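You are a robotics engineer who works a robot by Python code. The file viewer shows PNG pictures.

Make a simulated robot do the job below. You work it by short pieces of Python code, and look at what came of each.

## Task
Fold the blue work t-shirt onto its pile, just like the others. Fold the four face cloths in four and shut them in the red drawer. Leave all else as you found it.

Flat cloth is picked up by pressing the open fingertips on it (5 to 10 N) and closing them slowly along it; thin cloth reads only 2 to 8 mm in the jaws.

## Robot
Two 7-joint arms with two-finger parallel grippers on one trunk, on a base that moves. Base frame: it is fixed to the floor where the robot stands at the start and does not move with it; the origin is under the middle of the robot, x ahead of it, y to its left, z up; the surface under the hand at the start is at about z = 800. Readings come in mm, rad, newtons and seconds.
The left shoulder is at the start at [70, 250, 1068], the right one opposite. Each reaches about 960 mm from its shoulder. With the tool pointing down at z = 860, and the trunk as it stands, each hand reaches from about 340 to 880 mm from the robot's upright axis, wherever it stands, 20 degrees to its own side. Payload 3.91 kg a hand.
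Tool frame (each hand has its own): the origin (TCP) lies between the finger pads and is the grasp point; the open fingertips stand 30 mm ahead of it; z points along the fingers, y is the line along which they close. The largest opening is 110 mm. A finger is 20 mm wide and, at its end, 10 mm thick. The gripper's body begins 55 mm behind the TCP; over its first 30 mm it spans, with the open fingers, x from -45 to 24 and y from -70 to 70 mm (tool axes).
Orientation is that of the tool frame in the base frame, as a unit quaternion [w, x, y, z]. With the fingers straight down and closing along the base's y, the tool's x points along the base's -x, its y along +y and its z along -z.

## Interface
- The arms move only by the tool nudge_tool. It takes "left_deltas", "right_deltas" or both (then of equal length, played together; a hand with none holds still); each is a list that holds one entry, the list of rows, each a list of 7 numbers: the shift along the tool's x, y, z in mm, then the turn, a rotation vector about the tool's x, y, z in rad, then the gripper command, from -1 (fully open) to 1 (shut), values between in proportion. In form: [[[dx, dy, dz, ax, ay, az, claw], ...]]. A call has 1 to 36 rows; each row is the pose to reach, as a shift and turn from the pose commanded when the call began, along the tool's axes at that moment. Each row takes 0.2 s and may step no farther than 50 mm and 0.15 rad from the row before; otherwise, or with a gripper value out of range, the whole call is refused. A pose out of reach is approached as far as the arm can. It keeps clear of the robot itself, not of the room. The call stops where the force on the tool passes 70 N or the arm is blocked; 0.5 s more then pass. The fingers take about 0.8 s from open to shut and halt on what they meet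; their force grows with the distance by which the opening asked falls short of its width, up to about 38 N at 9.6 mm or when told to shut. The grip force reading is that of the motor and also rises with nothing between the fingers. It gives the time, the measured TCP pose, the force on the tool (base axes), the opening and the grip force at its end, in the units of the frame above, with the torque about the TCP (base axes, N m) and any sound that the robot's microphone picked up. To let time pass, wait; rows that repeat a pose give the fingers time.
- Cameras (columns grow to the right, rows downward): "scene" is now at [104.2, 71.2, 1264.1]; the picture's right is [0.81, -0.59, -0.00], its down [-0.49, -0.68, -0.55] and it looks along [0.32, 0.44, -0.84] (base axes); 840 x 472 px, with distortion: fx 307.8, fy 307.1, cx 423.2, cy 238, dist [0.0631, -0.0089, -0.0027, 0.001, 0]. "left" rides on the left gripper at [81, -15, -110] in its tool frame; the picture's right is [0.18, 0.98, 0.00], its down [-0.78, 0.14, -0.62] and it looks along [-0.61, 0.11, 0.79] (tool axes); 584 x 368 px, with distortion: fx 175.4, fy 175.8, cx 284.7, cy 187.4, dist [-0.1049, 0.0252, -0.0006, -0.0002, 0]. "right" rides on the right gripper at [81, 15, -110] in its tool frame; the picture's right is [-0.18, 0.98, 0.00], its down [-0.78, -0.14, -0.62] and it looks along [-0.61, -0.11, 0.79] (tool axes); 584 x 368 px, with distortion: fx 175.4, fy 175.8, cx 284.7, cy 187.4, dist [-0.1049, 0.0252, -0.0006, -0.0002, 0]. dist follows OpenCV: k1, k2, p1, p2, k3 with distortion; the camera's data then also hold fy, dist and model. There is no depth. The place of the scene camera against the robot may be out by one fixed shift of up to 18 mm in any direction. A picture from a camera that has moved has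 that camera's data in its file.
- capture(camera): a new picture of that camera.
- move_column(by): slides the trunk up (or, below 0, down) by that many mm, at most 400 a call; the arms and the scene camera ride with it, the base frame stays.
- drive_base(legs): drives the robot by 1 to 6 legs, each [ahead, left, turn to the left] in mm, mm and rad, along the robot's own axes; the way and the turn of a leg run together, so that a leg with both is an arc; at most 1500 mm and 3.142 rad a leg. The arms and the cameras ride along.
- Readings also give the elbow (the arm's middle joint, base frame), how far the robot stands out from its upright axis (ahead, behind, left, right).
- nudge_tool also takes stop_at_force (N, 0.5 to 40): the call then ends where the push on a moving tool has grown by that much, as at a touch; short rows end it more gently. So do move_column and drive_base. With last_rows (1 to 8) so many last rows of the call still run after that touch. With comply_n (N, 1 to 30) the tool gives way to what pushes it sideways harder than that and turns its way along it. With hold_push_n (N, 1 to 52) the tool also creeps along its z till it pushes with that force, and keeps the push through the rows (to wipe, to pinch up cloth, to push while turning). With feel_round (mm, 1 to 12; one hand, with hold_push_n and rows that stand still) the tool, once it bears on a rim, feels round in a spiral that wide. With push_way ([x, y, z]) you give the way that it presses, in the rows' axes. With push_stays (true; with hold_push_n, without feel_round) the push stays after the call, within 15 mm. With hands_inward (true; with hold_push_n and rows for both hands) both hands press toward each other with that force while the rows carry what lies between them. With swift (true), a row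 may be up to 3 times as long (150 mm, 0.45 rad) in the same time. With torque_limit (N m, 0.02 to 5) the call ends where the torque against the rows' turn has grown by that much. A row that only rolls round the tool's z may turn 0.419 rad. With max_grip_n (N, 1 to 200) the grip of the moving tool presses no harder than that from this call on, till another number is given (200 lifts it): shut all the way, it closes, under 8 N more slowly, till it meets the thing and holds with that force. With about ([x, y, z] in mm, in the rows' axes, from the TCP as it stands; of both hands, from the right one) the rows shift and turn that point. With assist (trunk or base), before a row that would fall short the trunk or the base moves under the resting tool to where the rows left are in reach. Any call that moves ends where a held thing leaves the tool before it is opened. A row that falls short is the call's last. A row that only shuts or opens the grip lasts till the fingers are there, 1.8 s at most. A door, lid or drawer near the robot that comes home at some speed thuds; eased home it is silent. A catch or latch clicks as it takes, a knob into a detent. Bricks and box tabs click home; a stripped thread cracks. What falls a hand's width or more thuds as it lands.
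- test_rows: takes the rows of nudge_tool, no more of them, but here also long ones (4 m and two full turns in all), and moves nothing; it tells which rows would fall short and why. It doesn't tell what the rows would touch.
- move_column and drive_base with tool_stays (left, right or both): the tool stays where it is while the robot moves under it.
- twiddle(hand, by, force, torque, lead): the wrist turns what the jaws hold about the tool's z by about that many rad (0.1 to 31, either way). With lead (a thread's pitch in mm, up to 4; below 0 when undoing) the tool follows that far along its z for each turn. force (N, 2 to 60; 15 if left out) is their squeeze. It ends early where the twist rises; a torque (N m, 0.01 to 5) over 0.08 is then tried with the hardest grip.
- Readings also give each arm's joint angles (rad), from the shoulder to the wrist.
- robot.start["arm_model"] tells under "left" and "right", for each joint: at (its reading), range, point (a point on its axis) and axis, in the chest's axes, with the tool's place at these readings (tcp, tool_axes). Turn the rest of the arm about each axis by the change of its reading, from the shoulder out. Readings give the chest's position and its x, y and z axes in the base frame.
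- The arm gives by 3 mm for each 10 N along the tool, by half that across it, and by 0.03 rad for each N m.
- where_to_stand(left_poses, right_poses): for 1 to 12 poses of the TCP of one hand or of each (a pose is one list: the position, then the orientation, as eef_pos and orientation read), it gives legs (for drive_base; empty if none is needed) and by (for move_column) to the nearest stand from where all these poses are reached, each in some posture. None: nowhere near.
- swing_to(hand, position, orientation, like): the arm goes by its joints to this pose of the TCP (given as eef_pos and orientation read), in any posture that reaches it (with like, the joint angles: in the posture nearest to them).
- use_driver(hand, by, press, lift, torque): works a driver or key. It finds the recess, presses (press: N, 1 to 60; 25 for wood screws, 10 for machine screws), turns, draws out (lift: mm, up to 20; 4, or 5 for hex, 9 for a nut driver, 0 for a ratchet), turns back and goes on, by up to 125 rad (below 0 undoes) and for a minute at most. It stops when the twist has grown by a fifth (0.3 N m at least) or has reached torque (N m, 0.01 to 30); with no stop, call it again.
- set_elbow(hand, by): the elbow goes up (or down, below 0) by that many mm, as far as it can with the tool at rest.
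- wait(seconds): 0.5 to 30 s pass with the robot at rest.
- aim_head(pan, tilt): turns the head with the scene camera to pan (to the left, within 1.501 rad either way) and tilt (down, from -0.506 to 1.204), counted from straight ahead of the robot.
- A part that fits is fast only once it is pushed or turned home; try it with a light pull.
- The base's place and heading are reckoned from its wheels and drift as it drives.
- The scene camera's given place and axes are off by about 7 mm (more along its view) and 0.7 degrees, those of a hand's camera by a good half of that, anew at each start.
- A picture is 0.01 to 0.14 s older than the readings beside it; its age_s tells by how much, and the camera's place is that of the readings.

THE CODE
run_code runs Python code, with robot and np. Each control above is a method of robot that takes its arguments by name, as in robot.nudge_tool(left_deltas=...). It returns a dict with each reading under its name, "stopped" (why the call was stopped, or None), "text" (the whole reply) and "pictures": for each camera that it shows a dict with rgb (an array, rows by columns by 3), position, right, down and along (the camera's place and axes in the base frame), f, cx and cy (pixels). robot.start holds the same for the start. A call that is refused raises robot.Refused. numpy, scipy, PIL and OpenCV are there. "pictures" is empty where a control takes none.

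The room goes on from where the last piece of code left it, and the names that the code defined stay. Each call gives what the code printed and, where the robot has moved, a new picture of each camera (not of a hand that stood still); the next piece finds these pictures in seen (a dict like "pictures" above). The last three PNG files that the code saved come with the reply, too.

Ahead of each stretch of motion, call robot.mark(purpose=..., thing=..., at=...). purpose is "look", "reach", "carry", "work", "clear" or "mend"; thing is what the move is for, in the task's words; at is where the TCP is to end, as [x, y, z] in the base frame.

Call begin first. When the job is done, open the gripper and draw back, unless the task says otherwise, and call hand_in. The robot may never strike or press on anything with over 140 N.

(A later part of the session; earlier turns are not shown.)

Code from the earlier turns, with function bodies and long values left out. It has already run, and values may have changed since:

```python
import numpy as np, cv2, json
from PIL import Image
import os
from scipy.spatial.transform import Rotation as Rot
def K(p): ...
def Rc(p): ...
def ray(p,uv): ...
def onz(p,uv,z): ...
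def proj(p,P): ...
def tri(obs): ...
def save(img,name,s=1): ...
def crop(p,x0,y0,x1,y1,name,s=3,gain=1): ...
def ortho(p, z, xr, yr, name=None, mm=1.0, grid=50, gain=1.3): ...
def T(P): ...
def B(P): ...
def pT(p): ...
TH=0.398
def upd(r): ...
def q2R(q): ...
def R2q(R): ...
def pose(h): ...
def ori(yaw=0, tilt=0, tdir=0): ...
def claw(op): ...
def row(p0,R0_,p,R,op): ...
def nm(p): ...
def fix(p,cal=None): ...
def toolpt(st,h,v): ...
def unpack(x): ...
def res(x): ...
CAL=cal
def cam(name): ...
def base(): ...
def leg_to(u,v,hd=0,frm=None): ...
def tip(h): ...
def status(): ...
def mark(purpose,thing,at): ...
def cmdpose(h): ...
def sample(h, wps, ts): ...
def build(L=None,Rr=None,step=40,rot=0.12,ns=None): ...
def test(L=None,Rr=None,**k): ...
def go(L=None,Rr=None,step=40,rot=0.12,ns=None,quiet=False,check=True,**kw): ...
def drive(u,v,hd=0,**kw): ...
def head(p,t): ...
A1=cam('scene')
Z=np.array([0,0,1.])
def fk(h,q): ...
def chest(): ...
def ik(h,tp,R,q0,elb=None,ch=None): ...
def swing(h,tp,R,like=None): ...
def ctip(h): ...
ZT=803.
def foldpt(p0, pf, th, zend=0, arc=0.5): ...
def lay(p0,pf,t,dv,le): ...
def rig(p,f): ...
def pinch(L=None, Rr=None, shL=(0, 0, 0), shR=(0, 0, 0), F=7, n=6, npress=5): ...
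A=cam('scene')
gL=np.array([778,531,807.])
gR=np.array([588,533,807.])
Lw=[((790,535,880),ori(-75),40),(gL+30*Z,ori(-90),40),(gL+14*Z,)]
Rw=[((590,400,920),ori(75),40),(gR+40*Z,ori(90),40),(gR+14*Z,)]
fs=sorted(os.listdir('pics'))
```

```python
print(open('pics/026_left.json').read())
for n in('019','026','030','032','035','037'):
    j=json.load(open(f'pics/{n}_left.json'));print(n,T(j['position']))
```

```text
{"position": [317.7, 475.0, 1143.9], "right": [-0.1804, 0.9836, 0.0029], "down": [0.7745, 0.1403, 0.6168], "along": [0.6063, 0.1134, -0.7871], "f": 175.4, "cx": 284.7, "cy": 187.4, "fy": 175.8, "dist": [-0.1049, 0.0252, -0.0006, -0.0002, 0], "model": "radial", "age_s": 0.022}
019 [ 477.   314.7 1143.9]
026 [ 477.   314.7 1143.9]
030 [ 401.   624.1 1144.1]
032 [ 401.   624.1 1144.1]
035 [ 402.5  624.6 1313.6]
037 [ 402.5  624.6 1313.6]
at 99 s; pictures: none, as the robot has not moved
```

```python
def load(n,h,hd=TH):
    j=json.load(open(f'pics/{n}_{h}.json'));p={k:(np.array(v) if isinstance(v,list) else v) for k,v in j.items()}
    p['rgb']=np.array(Image.open(f'pics/{n}_{h}.png').convert('RGB'));p['_h']=h
    cal=dict(CAL);cal['shift']=Rot.from_euler('z',hd).as_matrix()@CAL['shift']
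    return pT(fix(p,cal))
for n in('042','044','047'):print(n,load(n,'left')['position'])
La,Lb,Lc=load('030','left'),load('035','left'),load('042','left')
crop(La,370,0,584,130,'c1.png',6,1.5);crop(Lb,340,10,540,130,'c2.png',6,1.5);crop(Lc,400,90,584,200,'c3.png',7,1.5)
```

```text
042 [295.2 381.2 953. ]
044 [295.2 381.2 953. ]
047 [294.6 381.5 942.1]
at 99 s; pictures: c1.png, c2.png, c3.png
```

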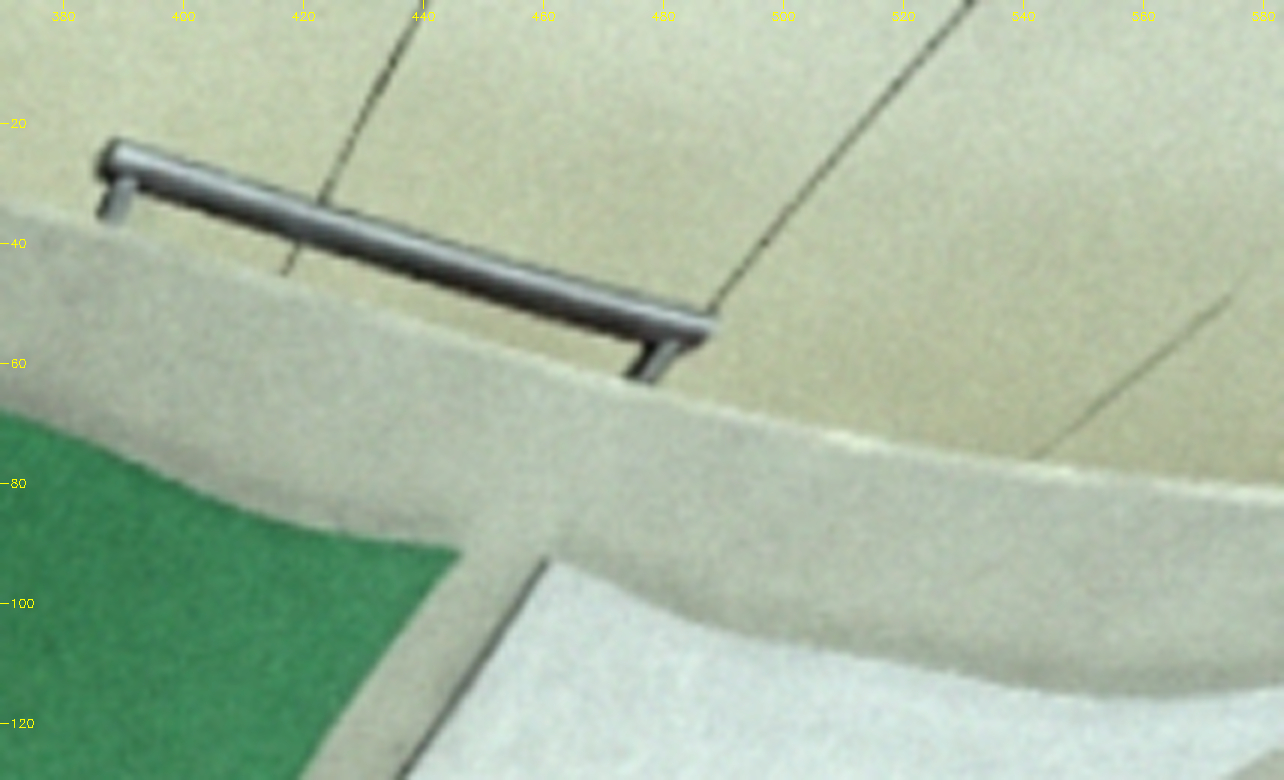

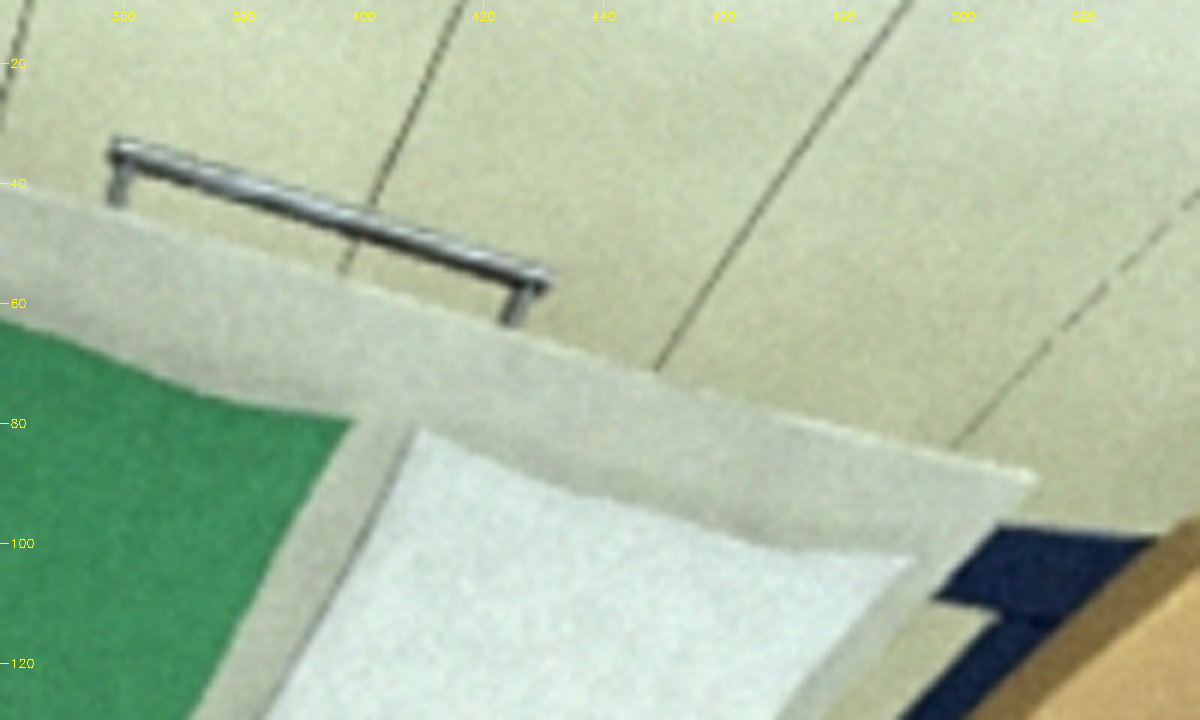

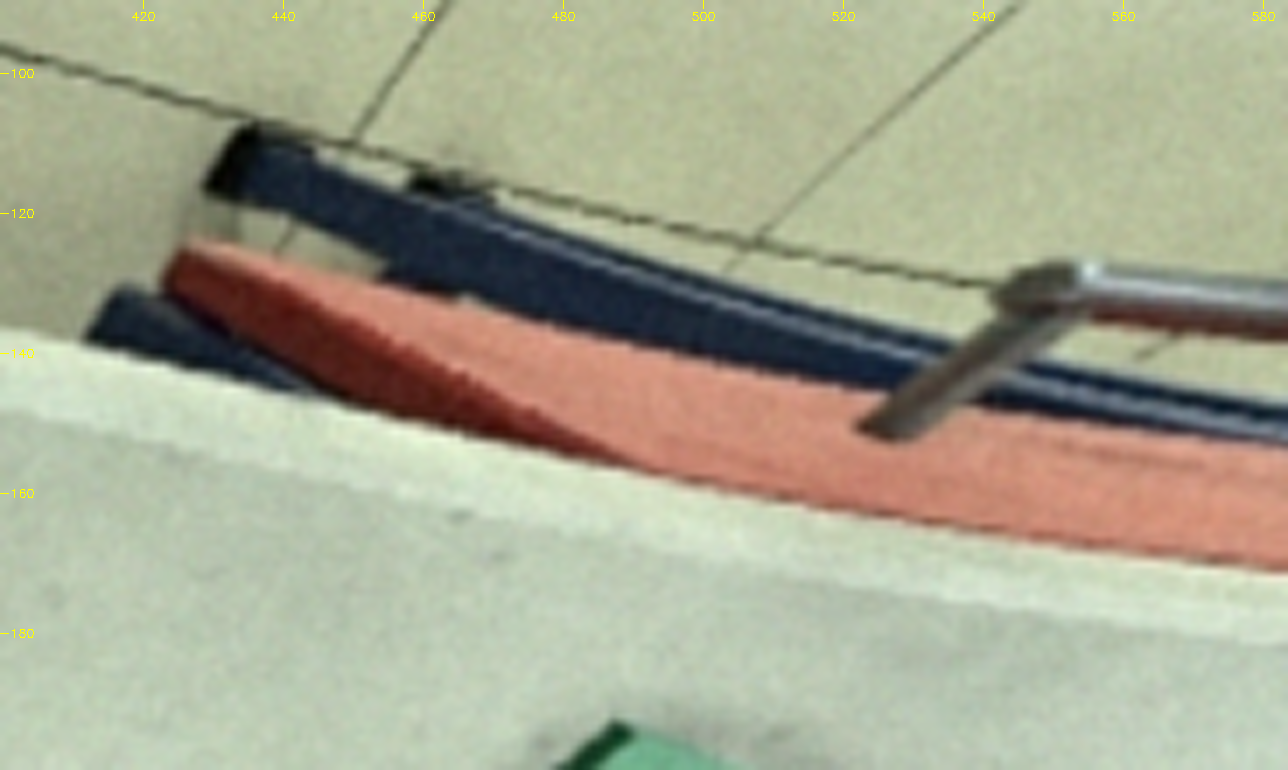

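```python
print('handle right end',tri([(La,(387,26)),(Lb,(358,35)),(Lc,(547,131))]))
print('handle left end',tri([(La,(488,54)),(Lb,(431,56.5))]))
print('drawer low right',tri([(Lc,(425,125)),(A1,(123,461))]))
print('table left corner',onz(Lb,(512,89),802))
print('leg foot',onz(Lc,(433,112),20),onz(Lc,(50,35),20))
for z in(200,300,400):print(z,onz(Lc,[(225,73),(130,5),(308,15),(170,57)],z))
ortho(Lb,806,(300,1150),(550,1350),'o1.png',mm=.8,gain=1.4)
```

```text
handle right end (array([308.7, 810.2, 693.6]), [1.2, 0.7, 0.6])
handle left end (array([ 308.4, 1042.7,  702.3]), [0.8, 0.8])
drawer low right (array([337.5, 613. , 687. ]), [0.4, 0.4])
table left corner [ 344.5 1243.9  802. ]
leg foot [ 372.5 1195.6   20. ] [ 379.7 -627.6   20. ]
200 [[ 380.4  163.6  200. ]
 [ 233.2 -138.4  200. ]
 [ 166.   430.7  200. ]
 [ 354.1  -40.2  200. ]]
300 [[369.1 192.5 300. ]
 [241.4 -69.4 300. ]
 [183.1 424.1 300. ]
 [346.3  15.8 300. ]]
400 [[357.8 221.4 400. ]
 [249.7  -0.4 400. ]
 [200.3 417.5 400. ]
 [338.4  71.8 400. ]]
at 99 s; pictures: o1.png
```

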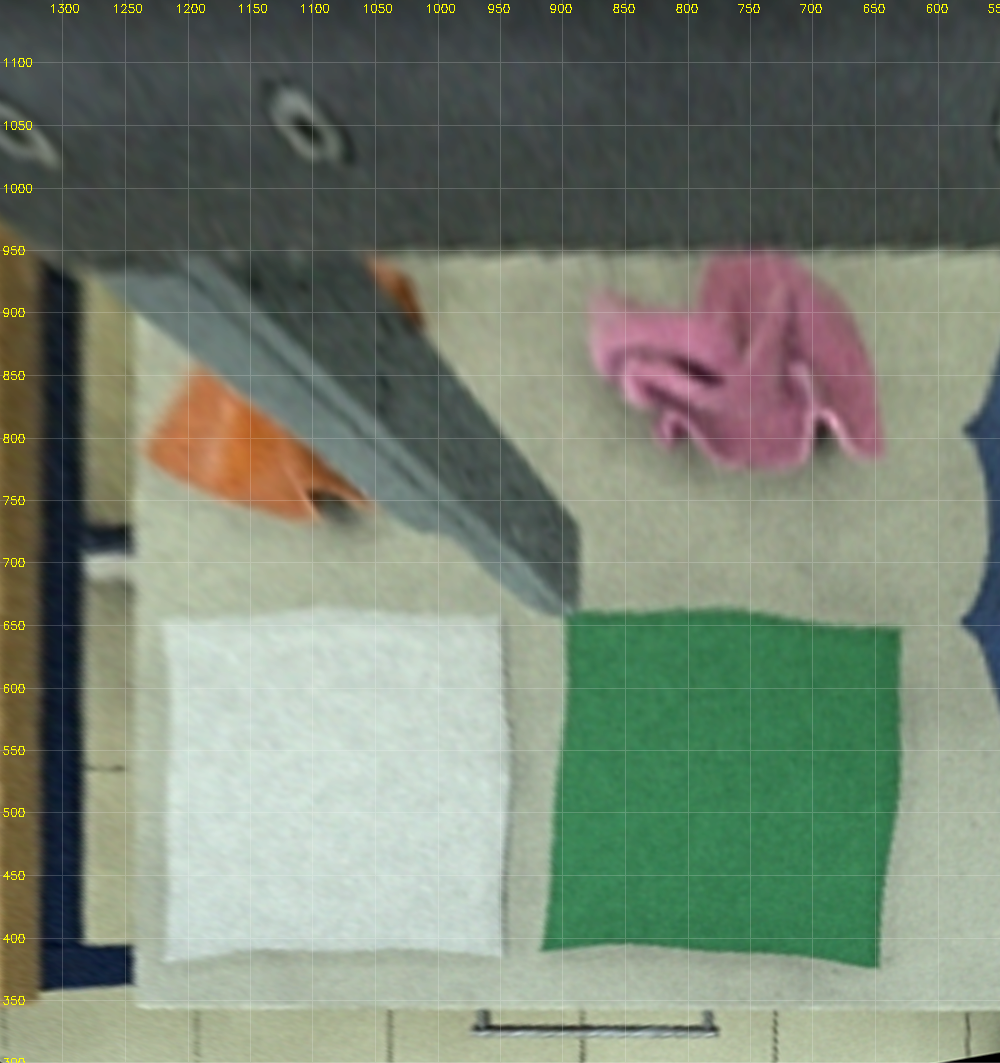

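```python
mark('reach','the t-shirt\'s shoulders',gL+30*Z)
drive(235,280,0)
Lw=[((790,545,880),ori(-80),40),(gL+30*Z,ori(-90),40),(gL+16*Z,)];Rw=[((590,430,915),ori(80),40),(gR+40*Z,ori(90),40),(gR+16*Z,)]
ok=test(Lw,Rw,ns=[10,4,2])
for s in(5,10,15,20):
    print(s);test(Lw+[(gL+[-s,0,0],None,0)],Rw+[(gR+[s,0,0],None,0)],ns=[10,4,2,1])
A=cam('scene');ortho(A,ZT+6,(450,1000),(-350,700),'o1.png',mm=.8,gain=1.7)
```

```text
t 100.7 stopped None base [231.408, 277.936, -0.001] chest z 1242.9
left tip [687.9 637.7 929.3] z [-0.0, -0.01, -1.0] yaw -30 F [-0.2  0.4  0.1] open 44.2 grip 0.1 elbow [ 442.1  904.4 1237. ] q [1.56, 1.26, -1.83, 2.13, 1.42, -1.34, 0.35]
right tip [623.3  67.4 929.9] z [0.0, -0.0, -1.0] yaw 30 F [-0.1 -0.3  0.4] open 44.5 grip 0.0 elbow [ 540.3 -291.3 1207. ] q [1.44, 0.97, -1.74, 2.36, 1.31, -1.43, 0.89]
16 rows: every row is in reach
5
17 rows: every row is in reach
10
17 rows: every row is in reach
15
17 rows: every row is in reach
20
17 rows: every row is in reach
at 101 s; pictures: scene, right, left, o1.png
```

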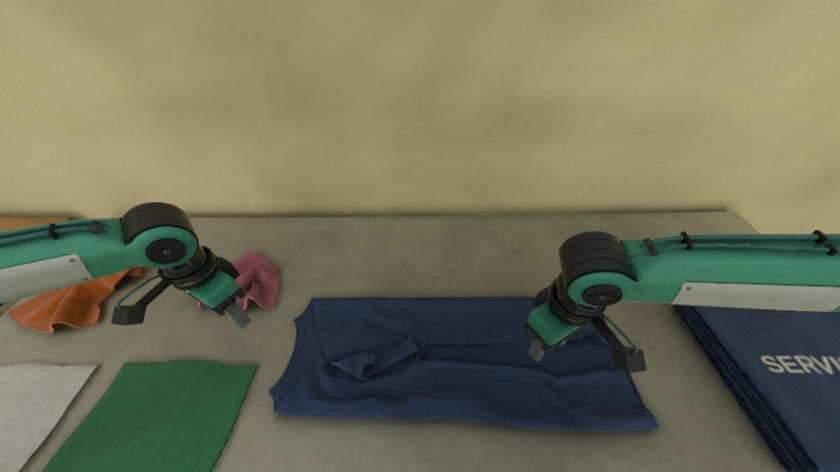

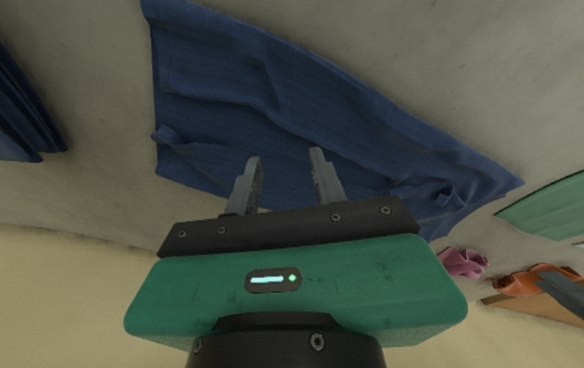

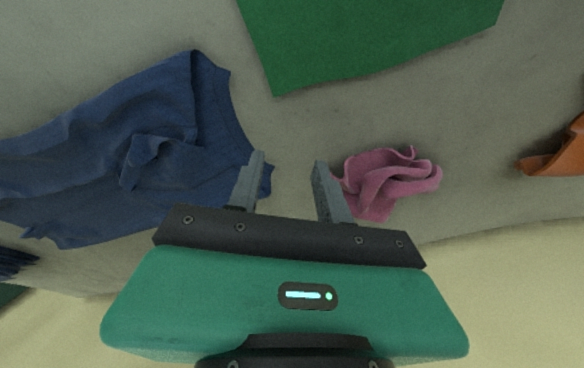

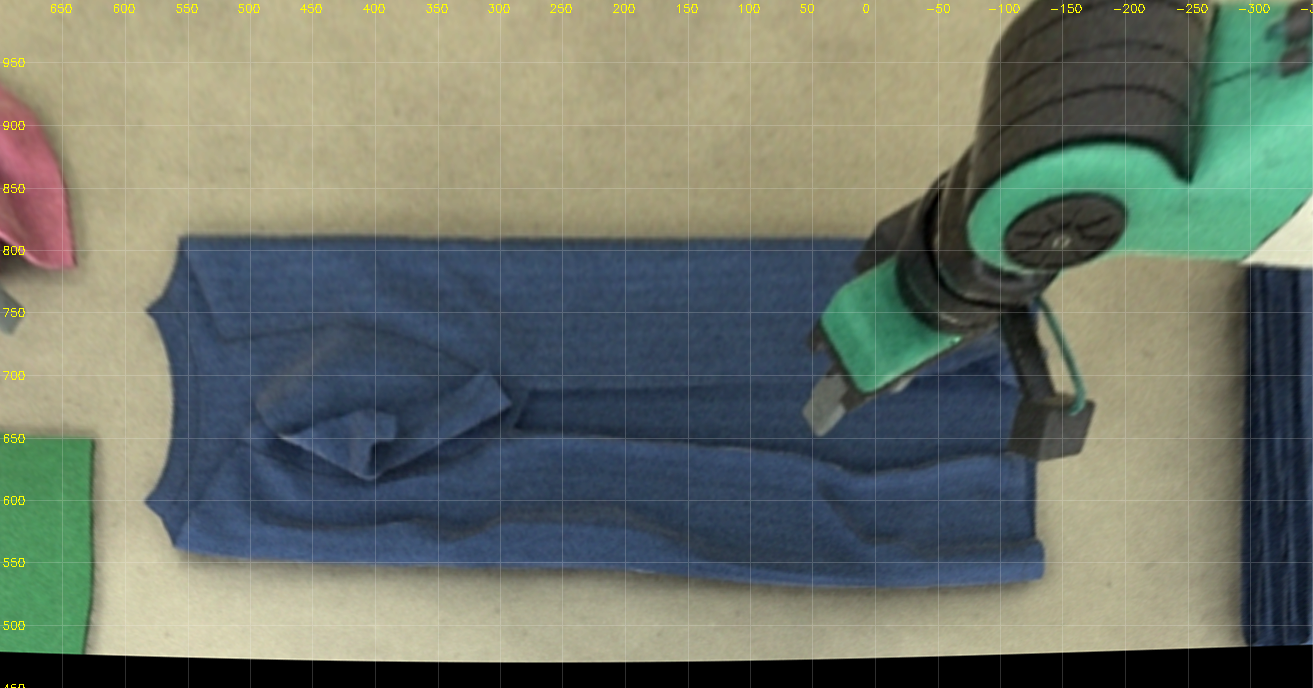

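```python
gL=np.array([779,531,807.]);gR=np.array([588,533,807.])
Lw=[((790,545,880),ori(-80),38),(gL+30*Z,ori(-90),38),(gL+12*Z,)];Rw=[((590,430,915),ori(80),38),(gR+40*Z,ori(90),38),(gR+12*Z,)]
go(Lw,Rw,ns=[10,4,2],quiet=True)
mark('work','pinch the t-shirt\'s shoulders',gL+30*Z)
pinch(True,True,(-11,0,0),(11,0,0))
a=cam('left');b=cam('right')
save(np.hstack([a['rgb'][100:240,200:380],b['rgb'][100:240,200:380]]).astype(float).clip(0,170)*1.5,'o1.png',4)
```

```text
t 108.7 stopped None base [231.408, 277.936, -0.001] chest z 1242.8
left tip [769.4 528.9 806.7] z [0.0, -0.0, -1.0] yaw -90 F [ 1.6 -0.   7.4] open 3.4 grip 33.3 elbow [ 580.5  810.3 1181. ] q [1.37, 0.83, -1.89, 1.8, 1.31, -1.16, -0.52]
right tip [597.2 532.7 807.1] z [-0.0, 0.0, -1.0] yaw 90 F [-0.8 -0.9  5.6] open 3.1 grip 24.4 elbow [ 651.9  175.  1115.1] q [1.23, -0.33, -1.85, 1.38, 1.28, -1.35, 0.21]
["left joints allow a turn about the tool's z of: [2.443, -3.665]", "right joints allow a turn about the tool's z of: [2.967, -3.142]"]
at 109 s; pictures: scene, right, left, o1.png
```

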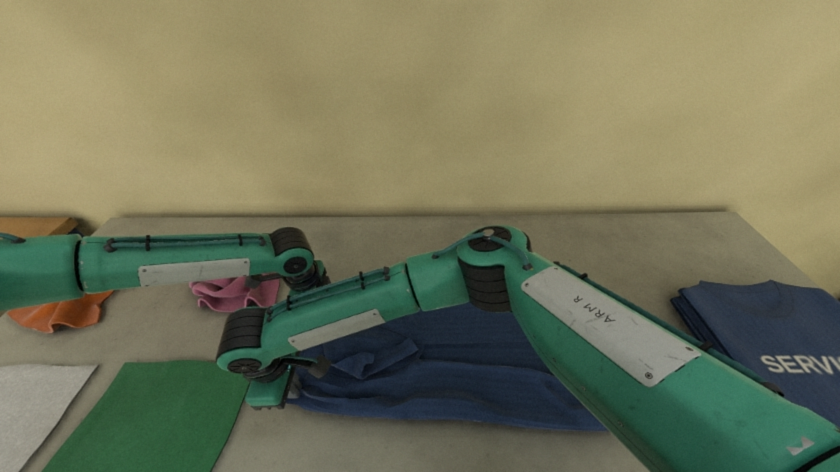

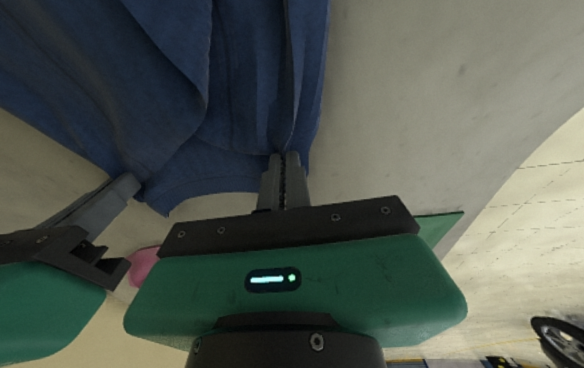

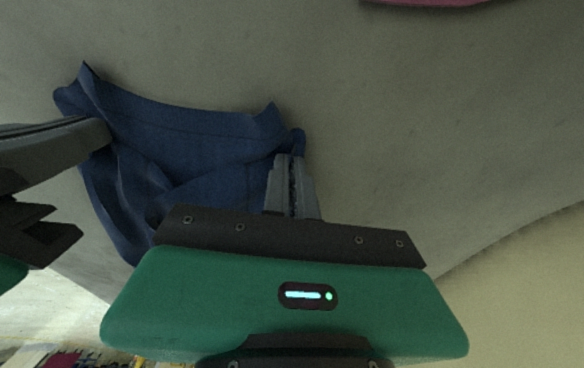

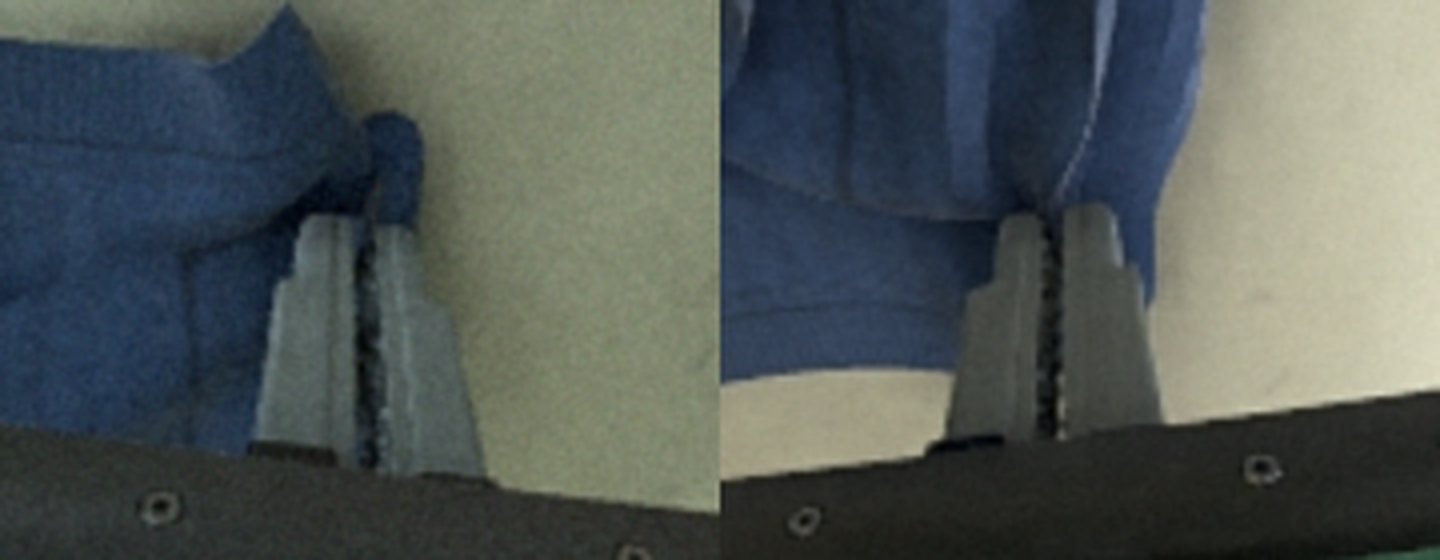

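```python
uL,uR=771,595
pts=[(492,862,2),(420,935,6),(320,1020,11),(218,1088,15)]
Lw=[((uL,v,z),ori(-90,l,90)) for v,z,l in pts];Rw=[((uR,v,z),ori(90,l,90)) for v,z,l in pts]
if test(Lw,Rw,ns=[3,4,5,5]):
    mark('work','fold the t-shirt in half',(uL,218,1118))
    go(Lw,Rw,ns=[3,4,5,5])
```

```text
17 rows: every row is in reach
t 113.3 stopped None base [231.408, 277.936, -0.001] chest z 1242.8
left tip [ 770.2  215.5 1085. ] z [-0.01, 0.26, -0.96] yaw -90 F [ 0.1  0.5 -0.5] open 3.4 grip 32.9 elbow [ 695.8  522.2 1316.9] q [1.76, 0.03, -1.65, 1.48, 1.73, -1.78, -0.14]
right tip [ 595.8  216.7 1086.8] z [0.0, 0.26, -0.97] yaw 90 F [ 0.6 -0.   0.5] open 3.1 grip 23.7 elbow [ 628.3 -203.5 1248.9] q [1.58, 0.67, -1.38, 2.39, 1.67, -1.45, 0.16]
["left joints allow a turn about the tool's z of: [2.793, -3.491]", "right joints allow a turn about the tool's z of: [2.793, -3.142]"]
at 113 s; pictures: scene, right, left
```

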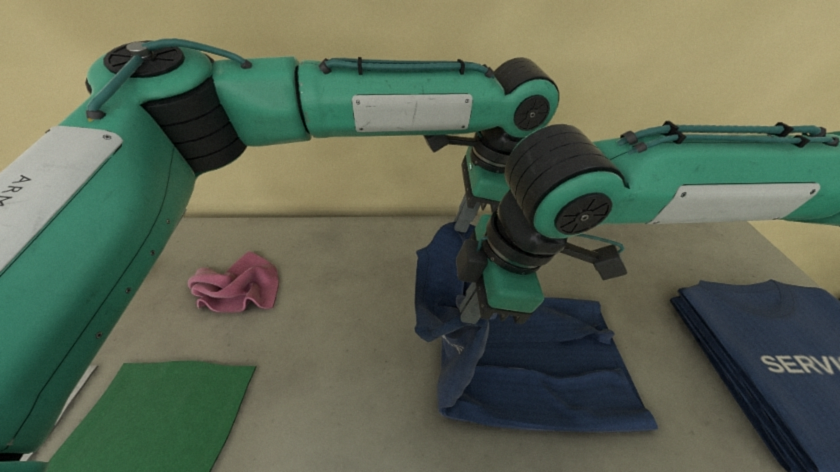

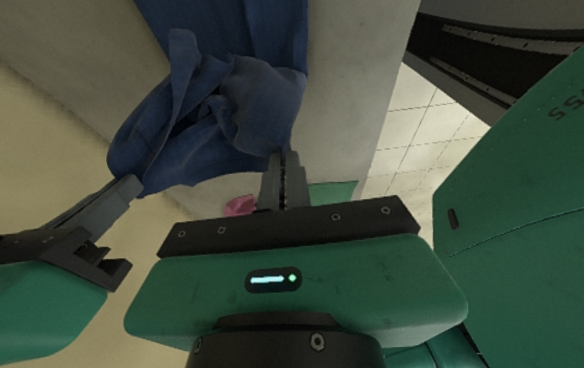

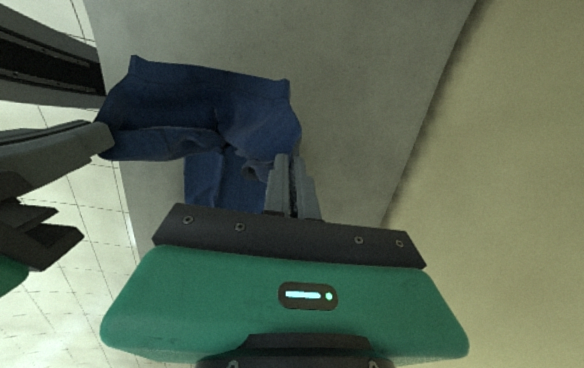

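```python
mark('work','fold the t-shirt in half',(uL,-62,860))
drive(231,45,0,tool_stays='both')
pts=[(130,1020,22),(40,940,29),(-25,875,34),(-60,836,36)]
Lw=[((uL+1,v,z),ori(-90,l,90)) for v,z,l in pts];Rw=[((uR-2,v,z),ori(90,l,90)) for v,z,l in pts]
if test(Lw,Rw,ns=[5,5,4,4]):
    go(Lw,Rw,ns=[5,5,4,4])
    A=cam('scene');ortho(A,ZT+15,(450,1000),(-350,500),'o1.png',mm=.7,gain=1.7)
```

```text
t 119.2 stopped None base [230.428, 46.745, -0.003] chest z 1241.8
left tip [ 769.6  218.4 1084.6] z [-0.01, 0.26, -0.96] yaw -90 F [-0.1  0.4 -0.4] open 3.4 grip 32.6 elbow [ 634.5  505.8 1316. ] q [1.79, 0.6, -1.7, 1.88, 1.67, -1.77, -0.32]
right tip [ 595.2  218.4 1086.7] z [-0.0, 0.26, -0.97] yaw 90 F [ 0.3 -0.   0.7] open 3.1 grip 24.1 elbow [ 701.4 -191.8 1262.9] q [1.62, 0.02, -1.45, 1.94, 1.56, -1.42, 0.36]
18 rows: every row is in reach
t 124.4 stopped None base [230.428, 46.745, -0.003] chest z 1245.5
left tip [772.9 -61.2 836.2] z [0.0, 0.59, -0.81] yaw -90 F [-0.1  0.7  0.5] open 3.4 grip 32.7 elbow [ 658.1  135.7 1155.9] q [1.35, -0.36, -1.99, 0.9, 1.44, -1.79, -0.26]
right tip [593.7 -61.3 836.6] z [-0.0, 0.59, -0.81] yaw 90 F [ 0.1 -0.4  2.1] open 3.1 grip 23.7 elbow [ 503.6 -530.8 1130.9] q [1.07, 1.0, -1.77, 2.25, 1.13, -0.68, -0.31]
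["left joints allow a turn about the tool's z of: [2.618, -3.316]", "right joints allow a turn about the tool's z of: [3.491, -3.491]"]
at 125 s; pictures: scene, right, left, o1.png
```

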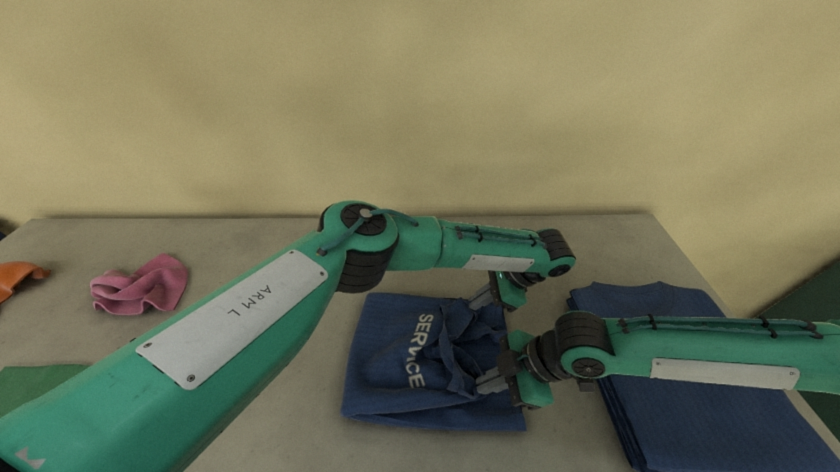

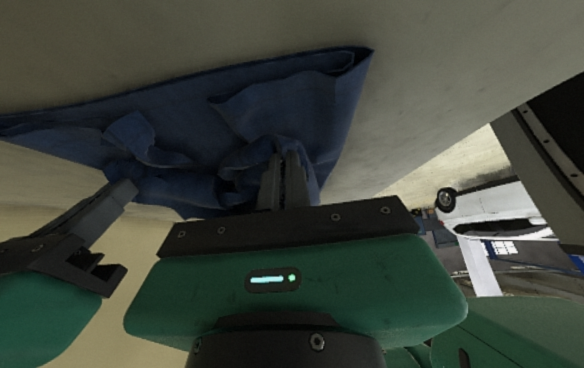

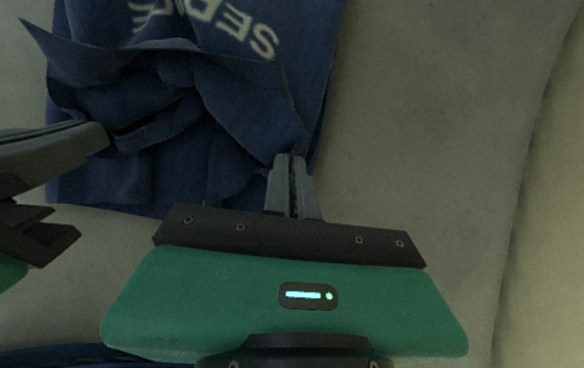

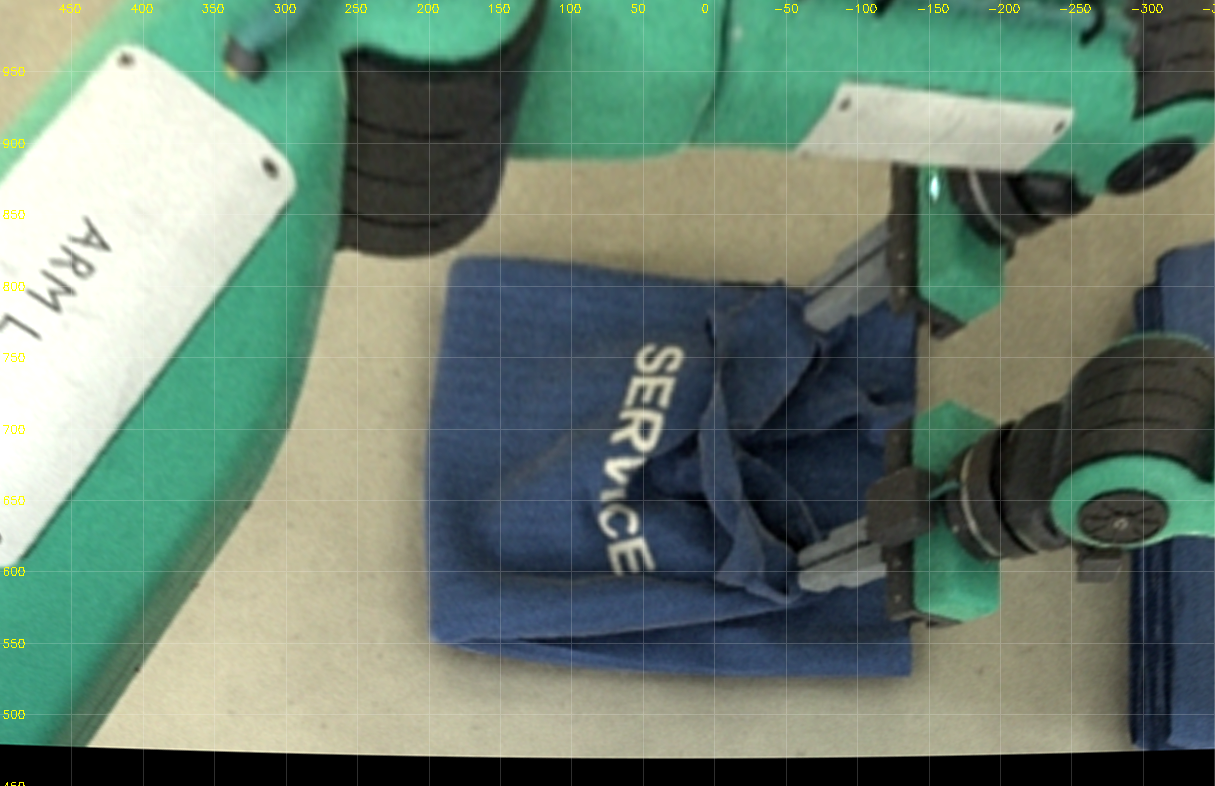

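```python
mark('work','spread the t-shirt\'s shoulders on the hem',(790,-66,860))
go([((790,-64,838),)],[((560,-74,838),)],ns=[5])
A=cam('scene');ortho(A,ZT+15,(450,1000),(-350,500),'o1.png',mm=.7,gain=1.7)
```

```text
t 126.1 stopped None base [230.428, 46.745, -0.003] chest z 1245.5
left tip [789.5 -64.9 838.4] z [0.0, 0.59, -0.81] yaw -90 F [-0.5  0.7  0.4] open 3.4 grip 32.5 elbow [ 652.9  125.8 1155. ] q [1.34, -0.39, -1.98, 0.81, 1.43, -1.78, -0.32]
right tip [559.9 -74.4 837.5] z [0.0, 0.59, -0.81] yaw 90 F [ 0.6 -0.1  2. ] open 3.1 grip 24.2 elbow [ 479.  -545.3 1132.1] q [1.02, 1.07, -1.78, 2.33, 1.04, -0.67, -0.27]
["left joints allow a turn about the tool's z of: [2.618, -3.316]", "right joints allow a turn about the tool's z of: [3.491, -3.491]"]
at 127 s; pictures: scene, right, left, o1.png
```

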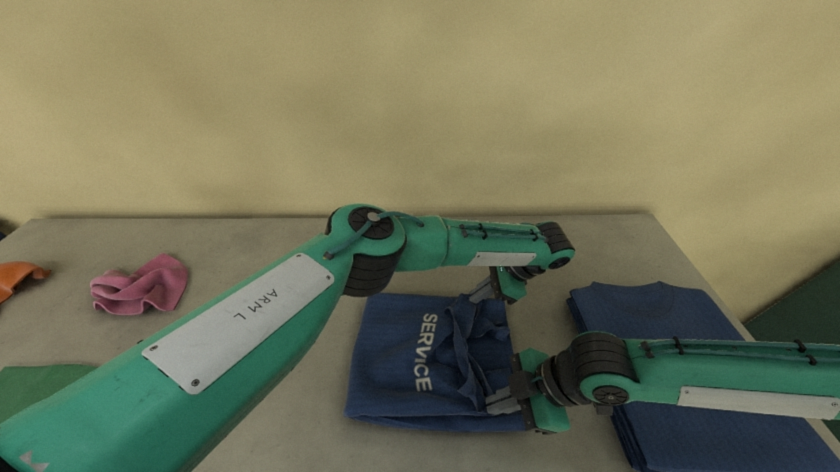

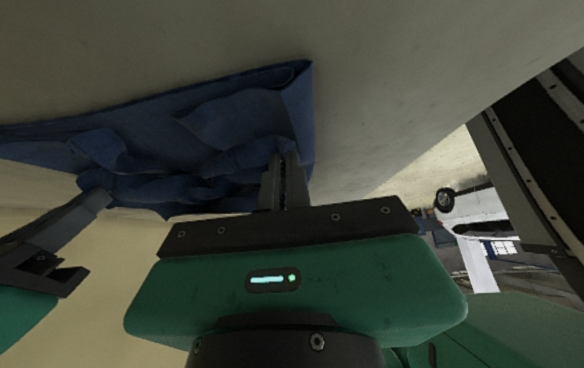

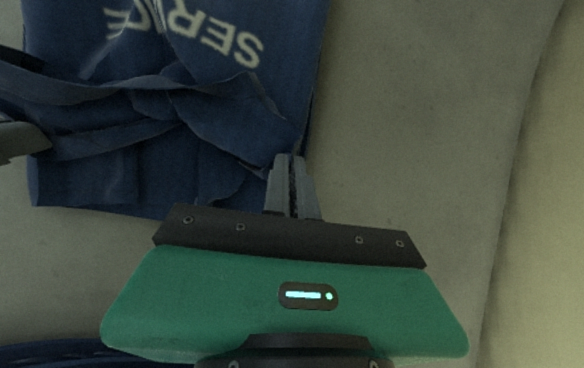

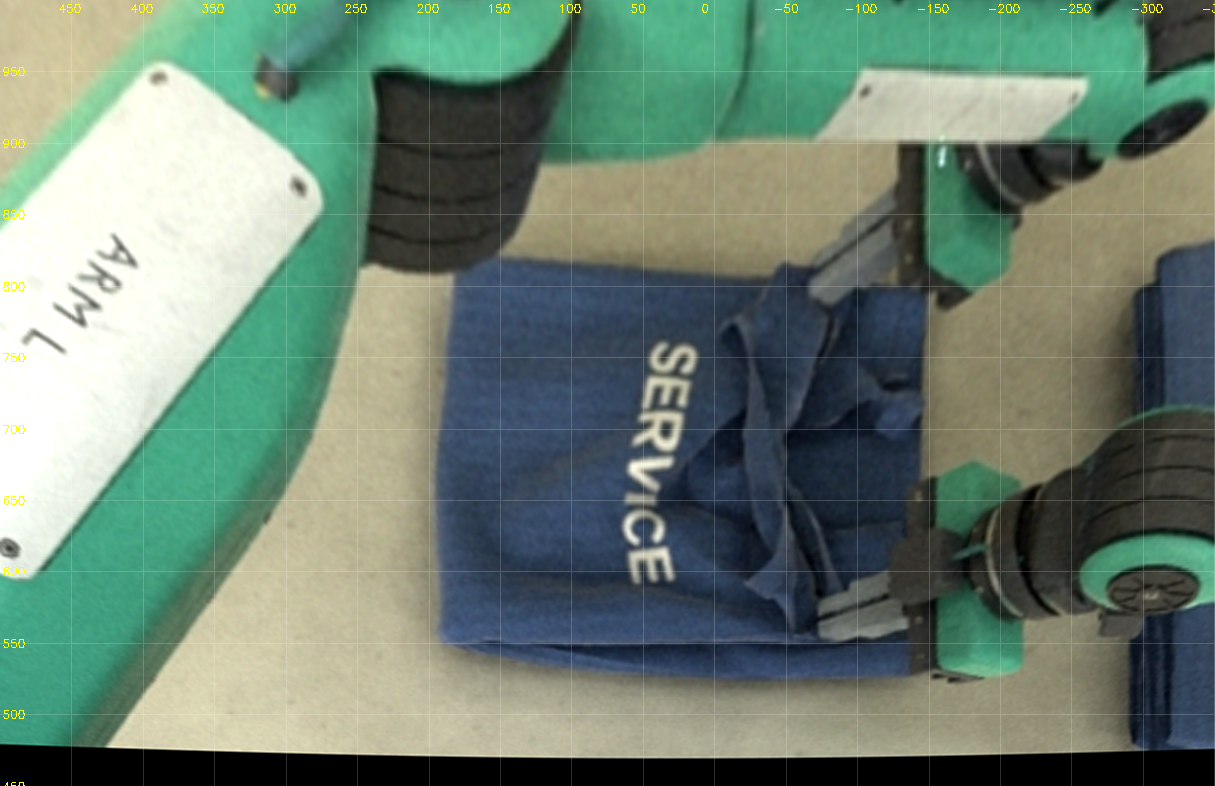

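```python
mark('clear','the t-shirt\'s collar end',(785,100,930))
Lw=[((788,-70,836),None,10),((786,-82,836),ori(-90,33,90),48),((782,-95,880),ori(-90,22,90),48),((785,150,910),ori(-90),48)]
Rw=[((559,-80,836),None,10),((555,-92,836),ori(90,33,90),48),((560,-105,880),ori(90,22,90),48),((580,150,910),ori(90),48)]
if test(Lw,Rw,ns=[1,3,3,9]):
    go(Lw,Rw,ns=[1,3,3,9])
    A=cam('scene');ortho(A,ZT+15,(450,1000),(-350,500),'o1.png',mm=.7,gain=1.7)
    a=cam('left');b=cam('right')
    i1=ortho(a,ZT+20,(480,880),(-200,300),mm=.7,gain=1.7);i2=ortho(b,ZT+20,(480,880),(-200,300),mm=.7,gain=1.9)
    save(np.hstack([i1,i2]),'o2.png')
```

```text
17 rows: every row is in reach
t 131.3 stopped None base [230.428, 46.745, -0.003] chest z 1242.3
left tip [785.4 150.2 909.1] z [0.0, 0.0, -1.0] yaw -90 F [ 0.1  0.3 -0.1] open 48.2 grip 0.0 elbow [ 648.5  490.1 1197. ] q [1.45, 0.56, -1.7, 1.79, 1.42, -1.4, -0.32]
right tip [579.7 150.9 910.9] z [-0.01, -0.0, -1.0] yaw 90 F [ 0.1 -0.2  0.1] open 47.9 grip 0.1 elbow [ 690.  -201.4 1142.9] q [1.33, 0.04, -1.68, 1.96, 1.3, -1.56, 0.37]
["left joints allow a turn about the tool's z of: [2.618, -3.316]", "right joints allow a turn about the tool's z of: [2.793, -3.316]"]
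at 131 s; pictures: scene, right, left, o1.png, o2.png
```

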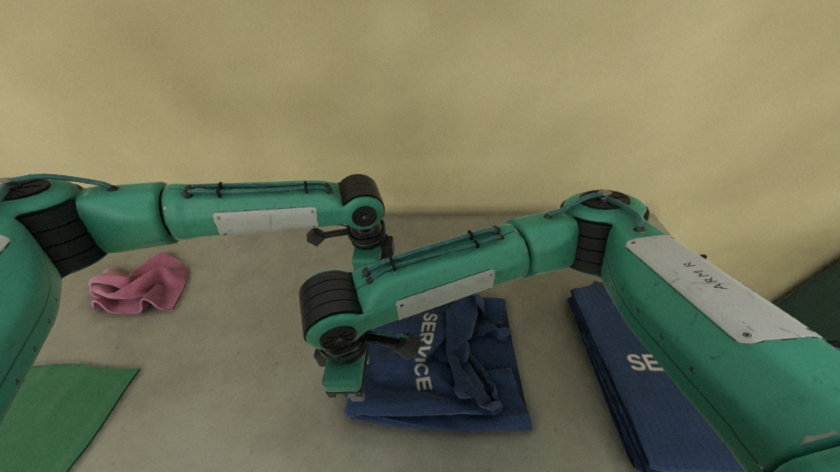

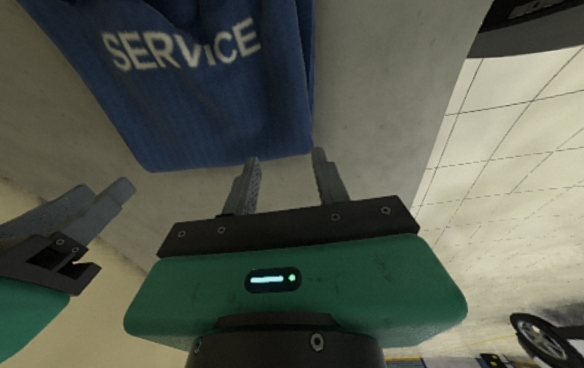

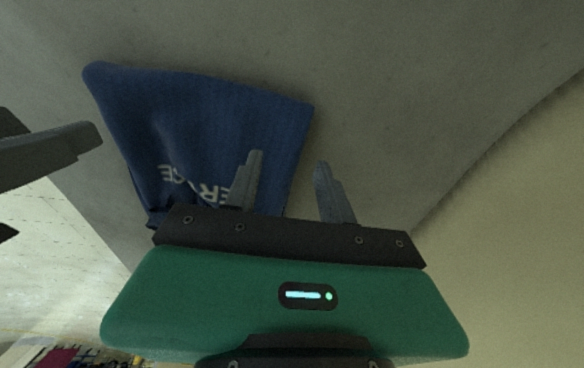

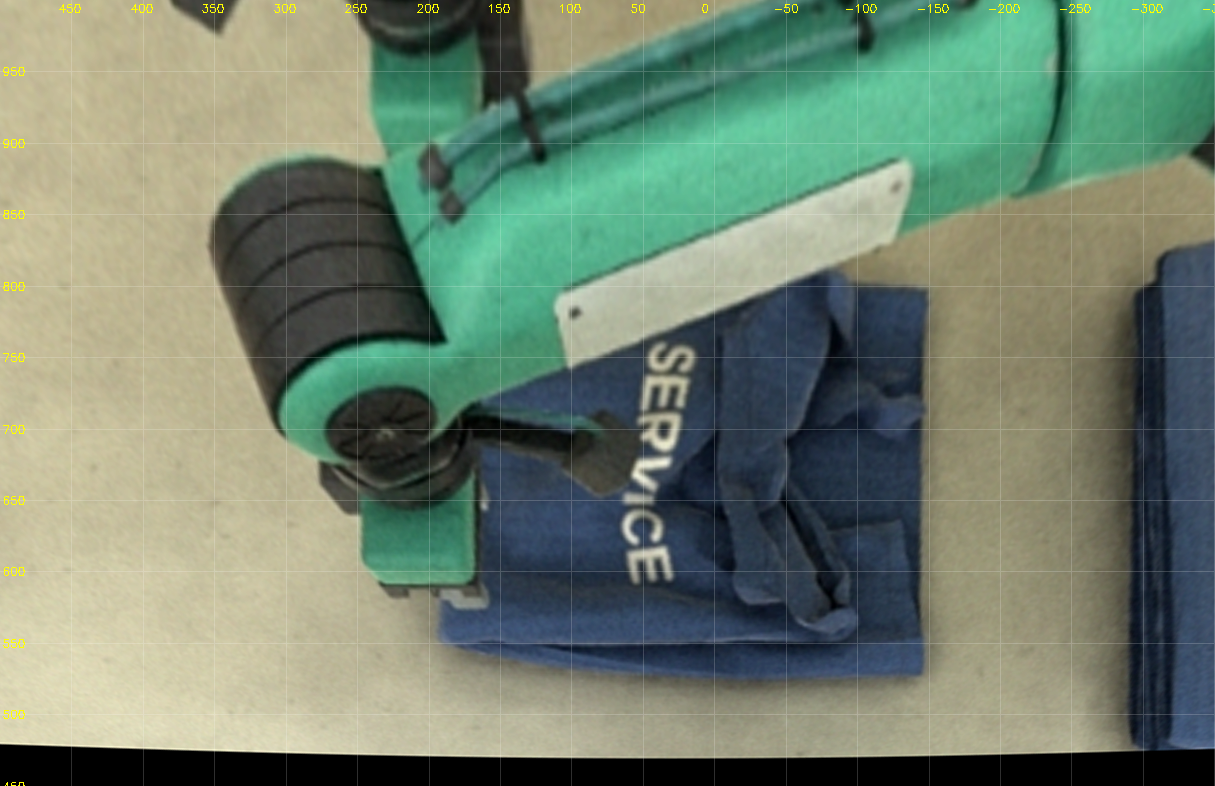

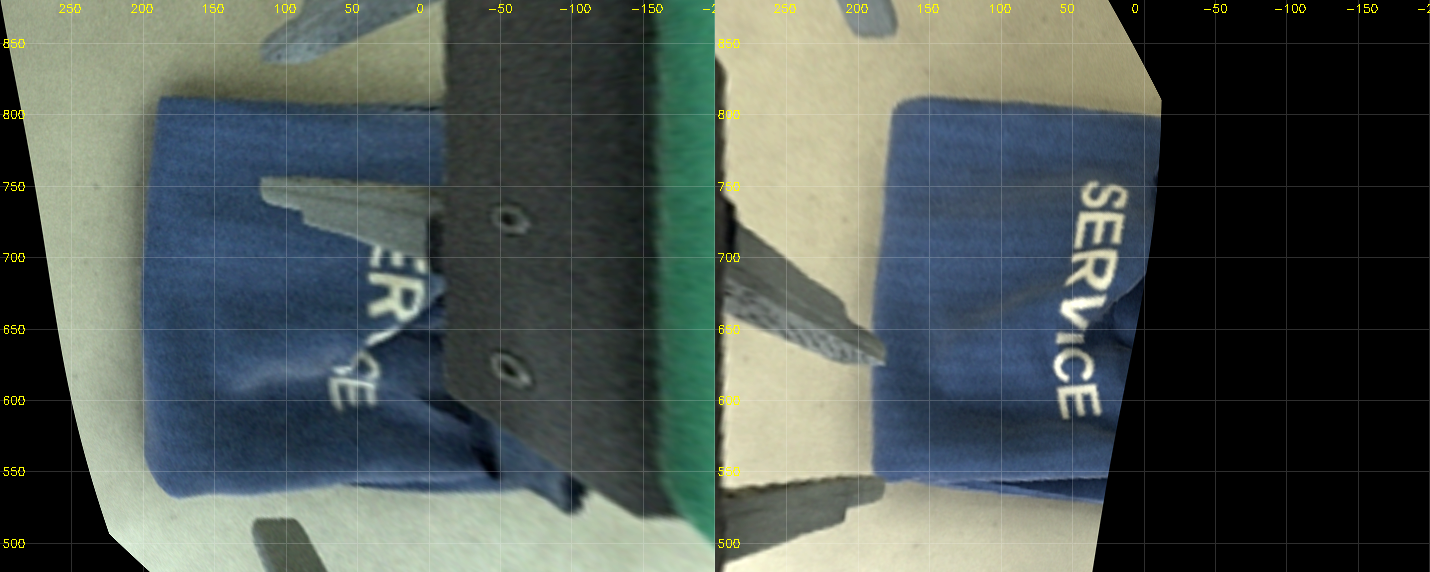

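```python
gL=np.array([781,160,811.]);gR=np.array([577,170,811.])
mark('reach','the folded t-shirt',gL+30*Z)
go([(gL+45*Z,ori(-92),40),(gL+10*Z,)],[(gR+45*Z,ori(88),40),(gR+10*Z,)],ns=[3,3],quiet=True)
mark('work','pinch the folded t-shirt at its fold',gL+30*Z)
pinch(True,True,(-12,0,0),(12,0,0),F=8,npress=6,n=7)
a=cam('left');b=cam('right')
save(np.hstack([a['rgb'][100:240,200:380],b['rgb'][100:240,200:380]]).astype(float).clip(0,170)*1.5,'o1.png',4)
```

```text
t 141.9 stopped None base [230.428, 46.745, -0.003] chest z 1241.5
left tip [769.9 159.3 810.7] z [0.0, -0.01, -1.0] yaw -92 F [2.  0.2 8.1] open 7.0 grip 4.4 elbow [ 639.2  488.2 1147. ] q [1.31, 0.55, -1.78, 1.74, 1.28, -1.26, -0.35]
right tip [588.6 169.8 812.4] z [0.0, 0.0, -1.0] yaw 89 F [-1.8 -0.6  7.9] open 9.0 grip 7.8 elbow [ 672.  -187.2 1091. ] q [1.2, 0.0, -1.81, 1.79, 1.14, -1.44, 0.32]
["left joints allow a turn about the tool's z of: [2.618, -3.491]", "right joints allow a turn about the tool's z of: [3.142, -3.316]"]
at 142 s; pictures: scene, right, left, o1.png
```

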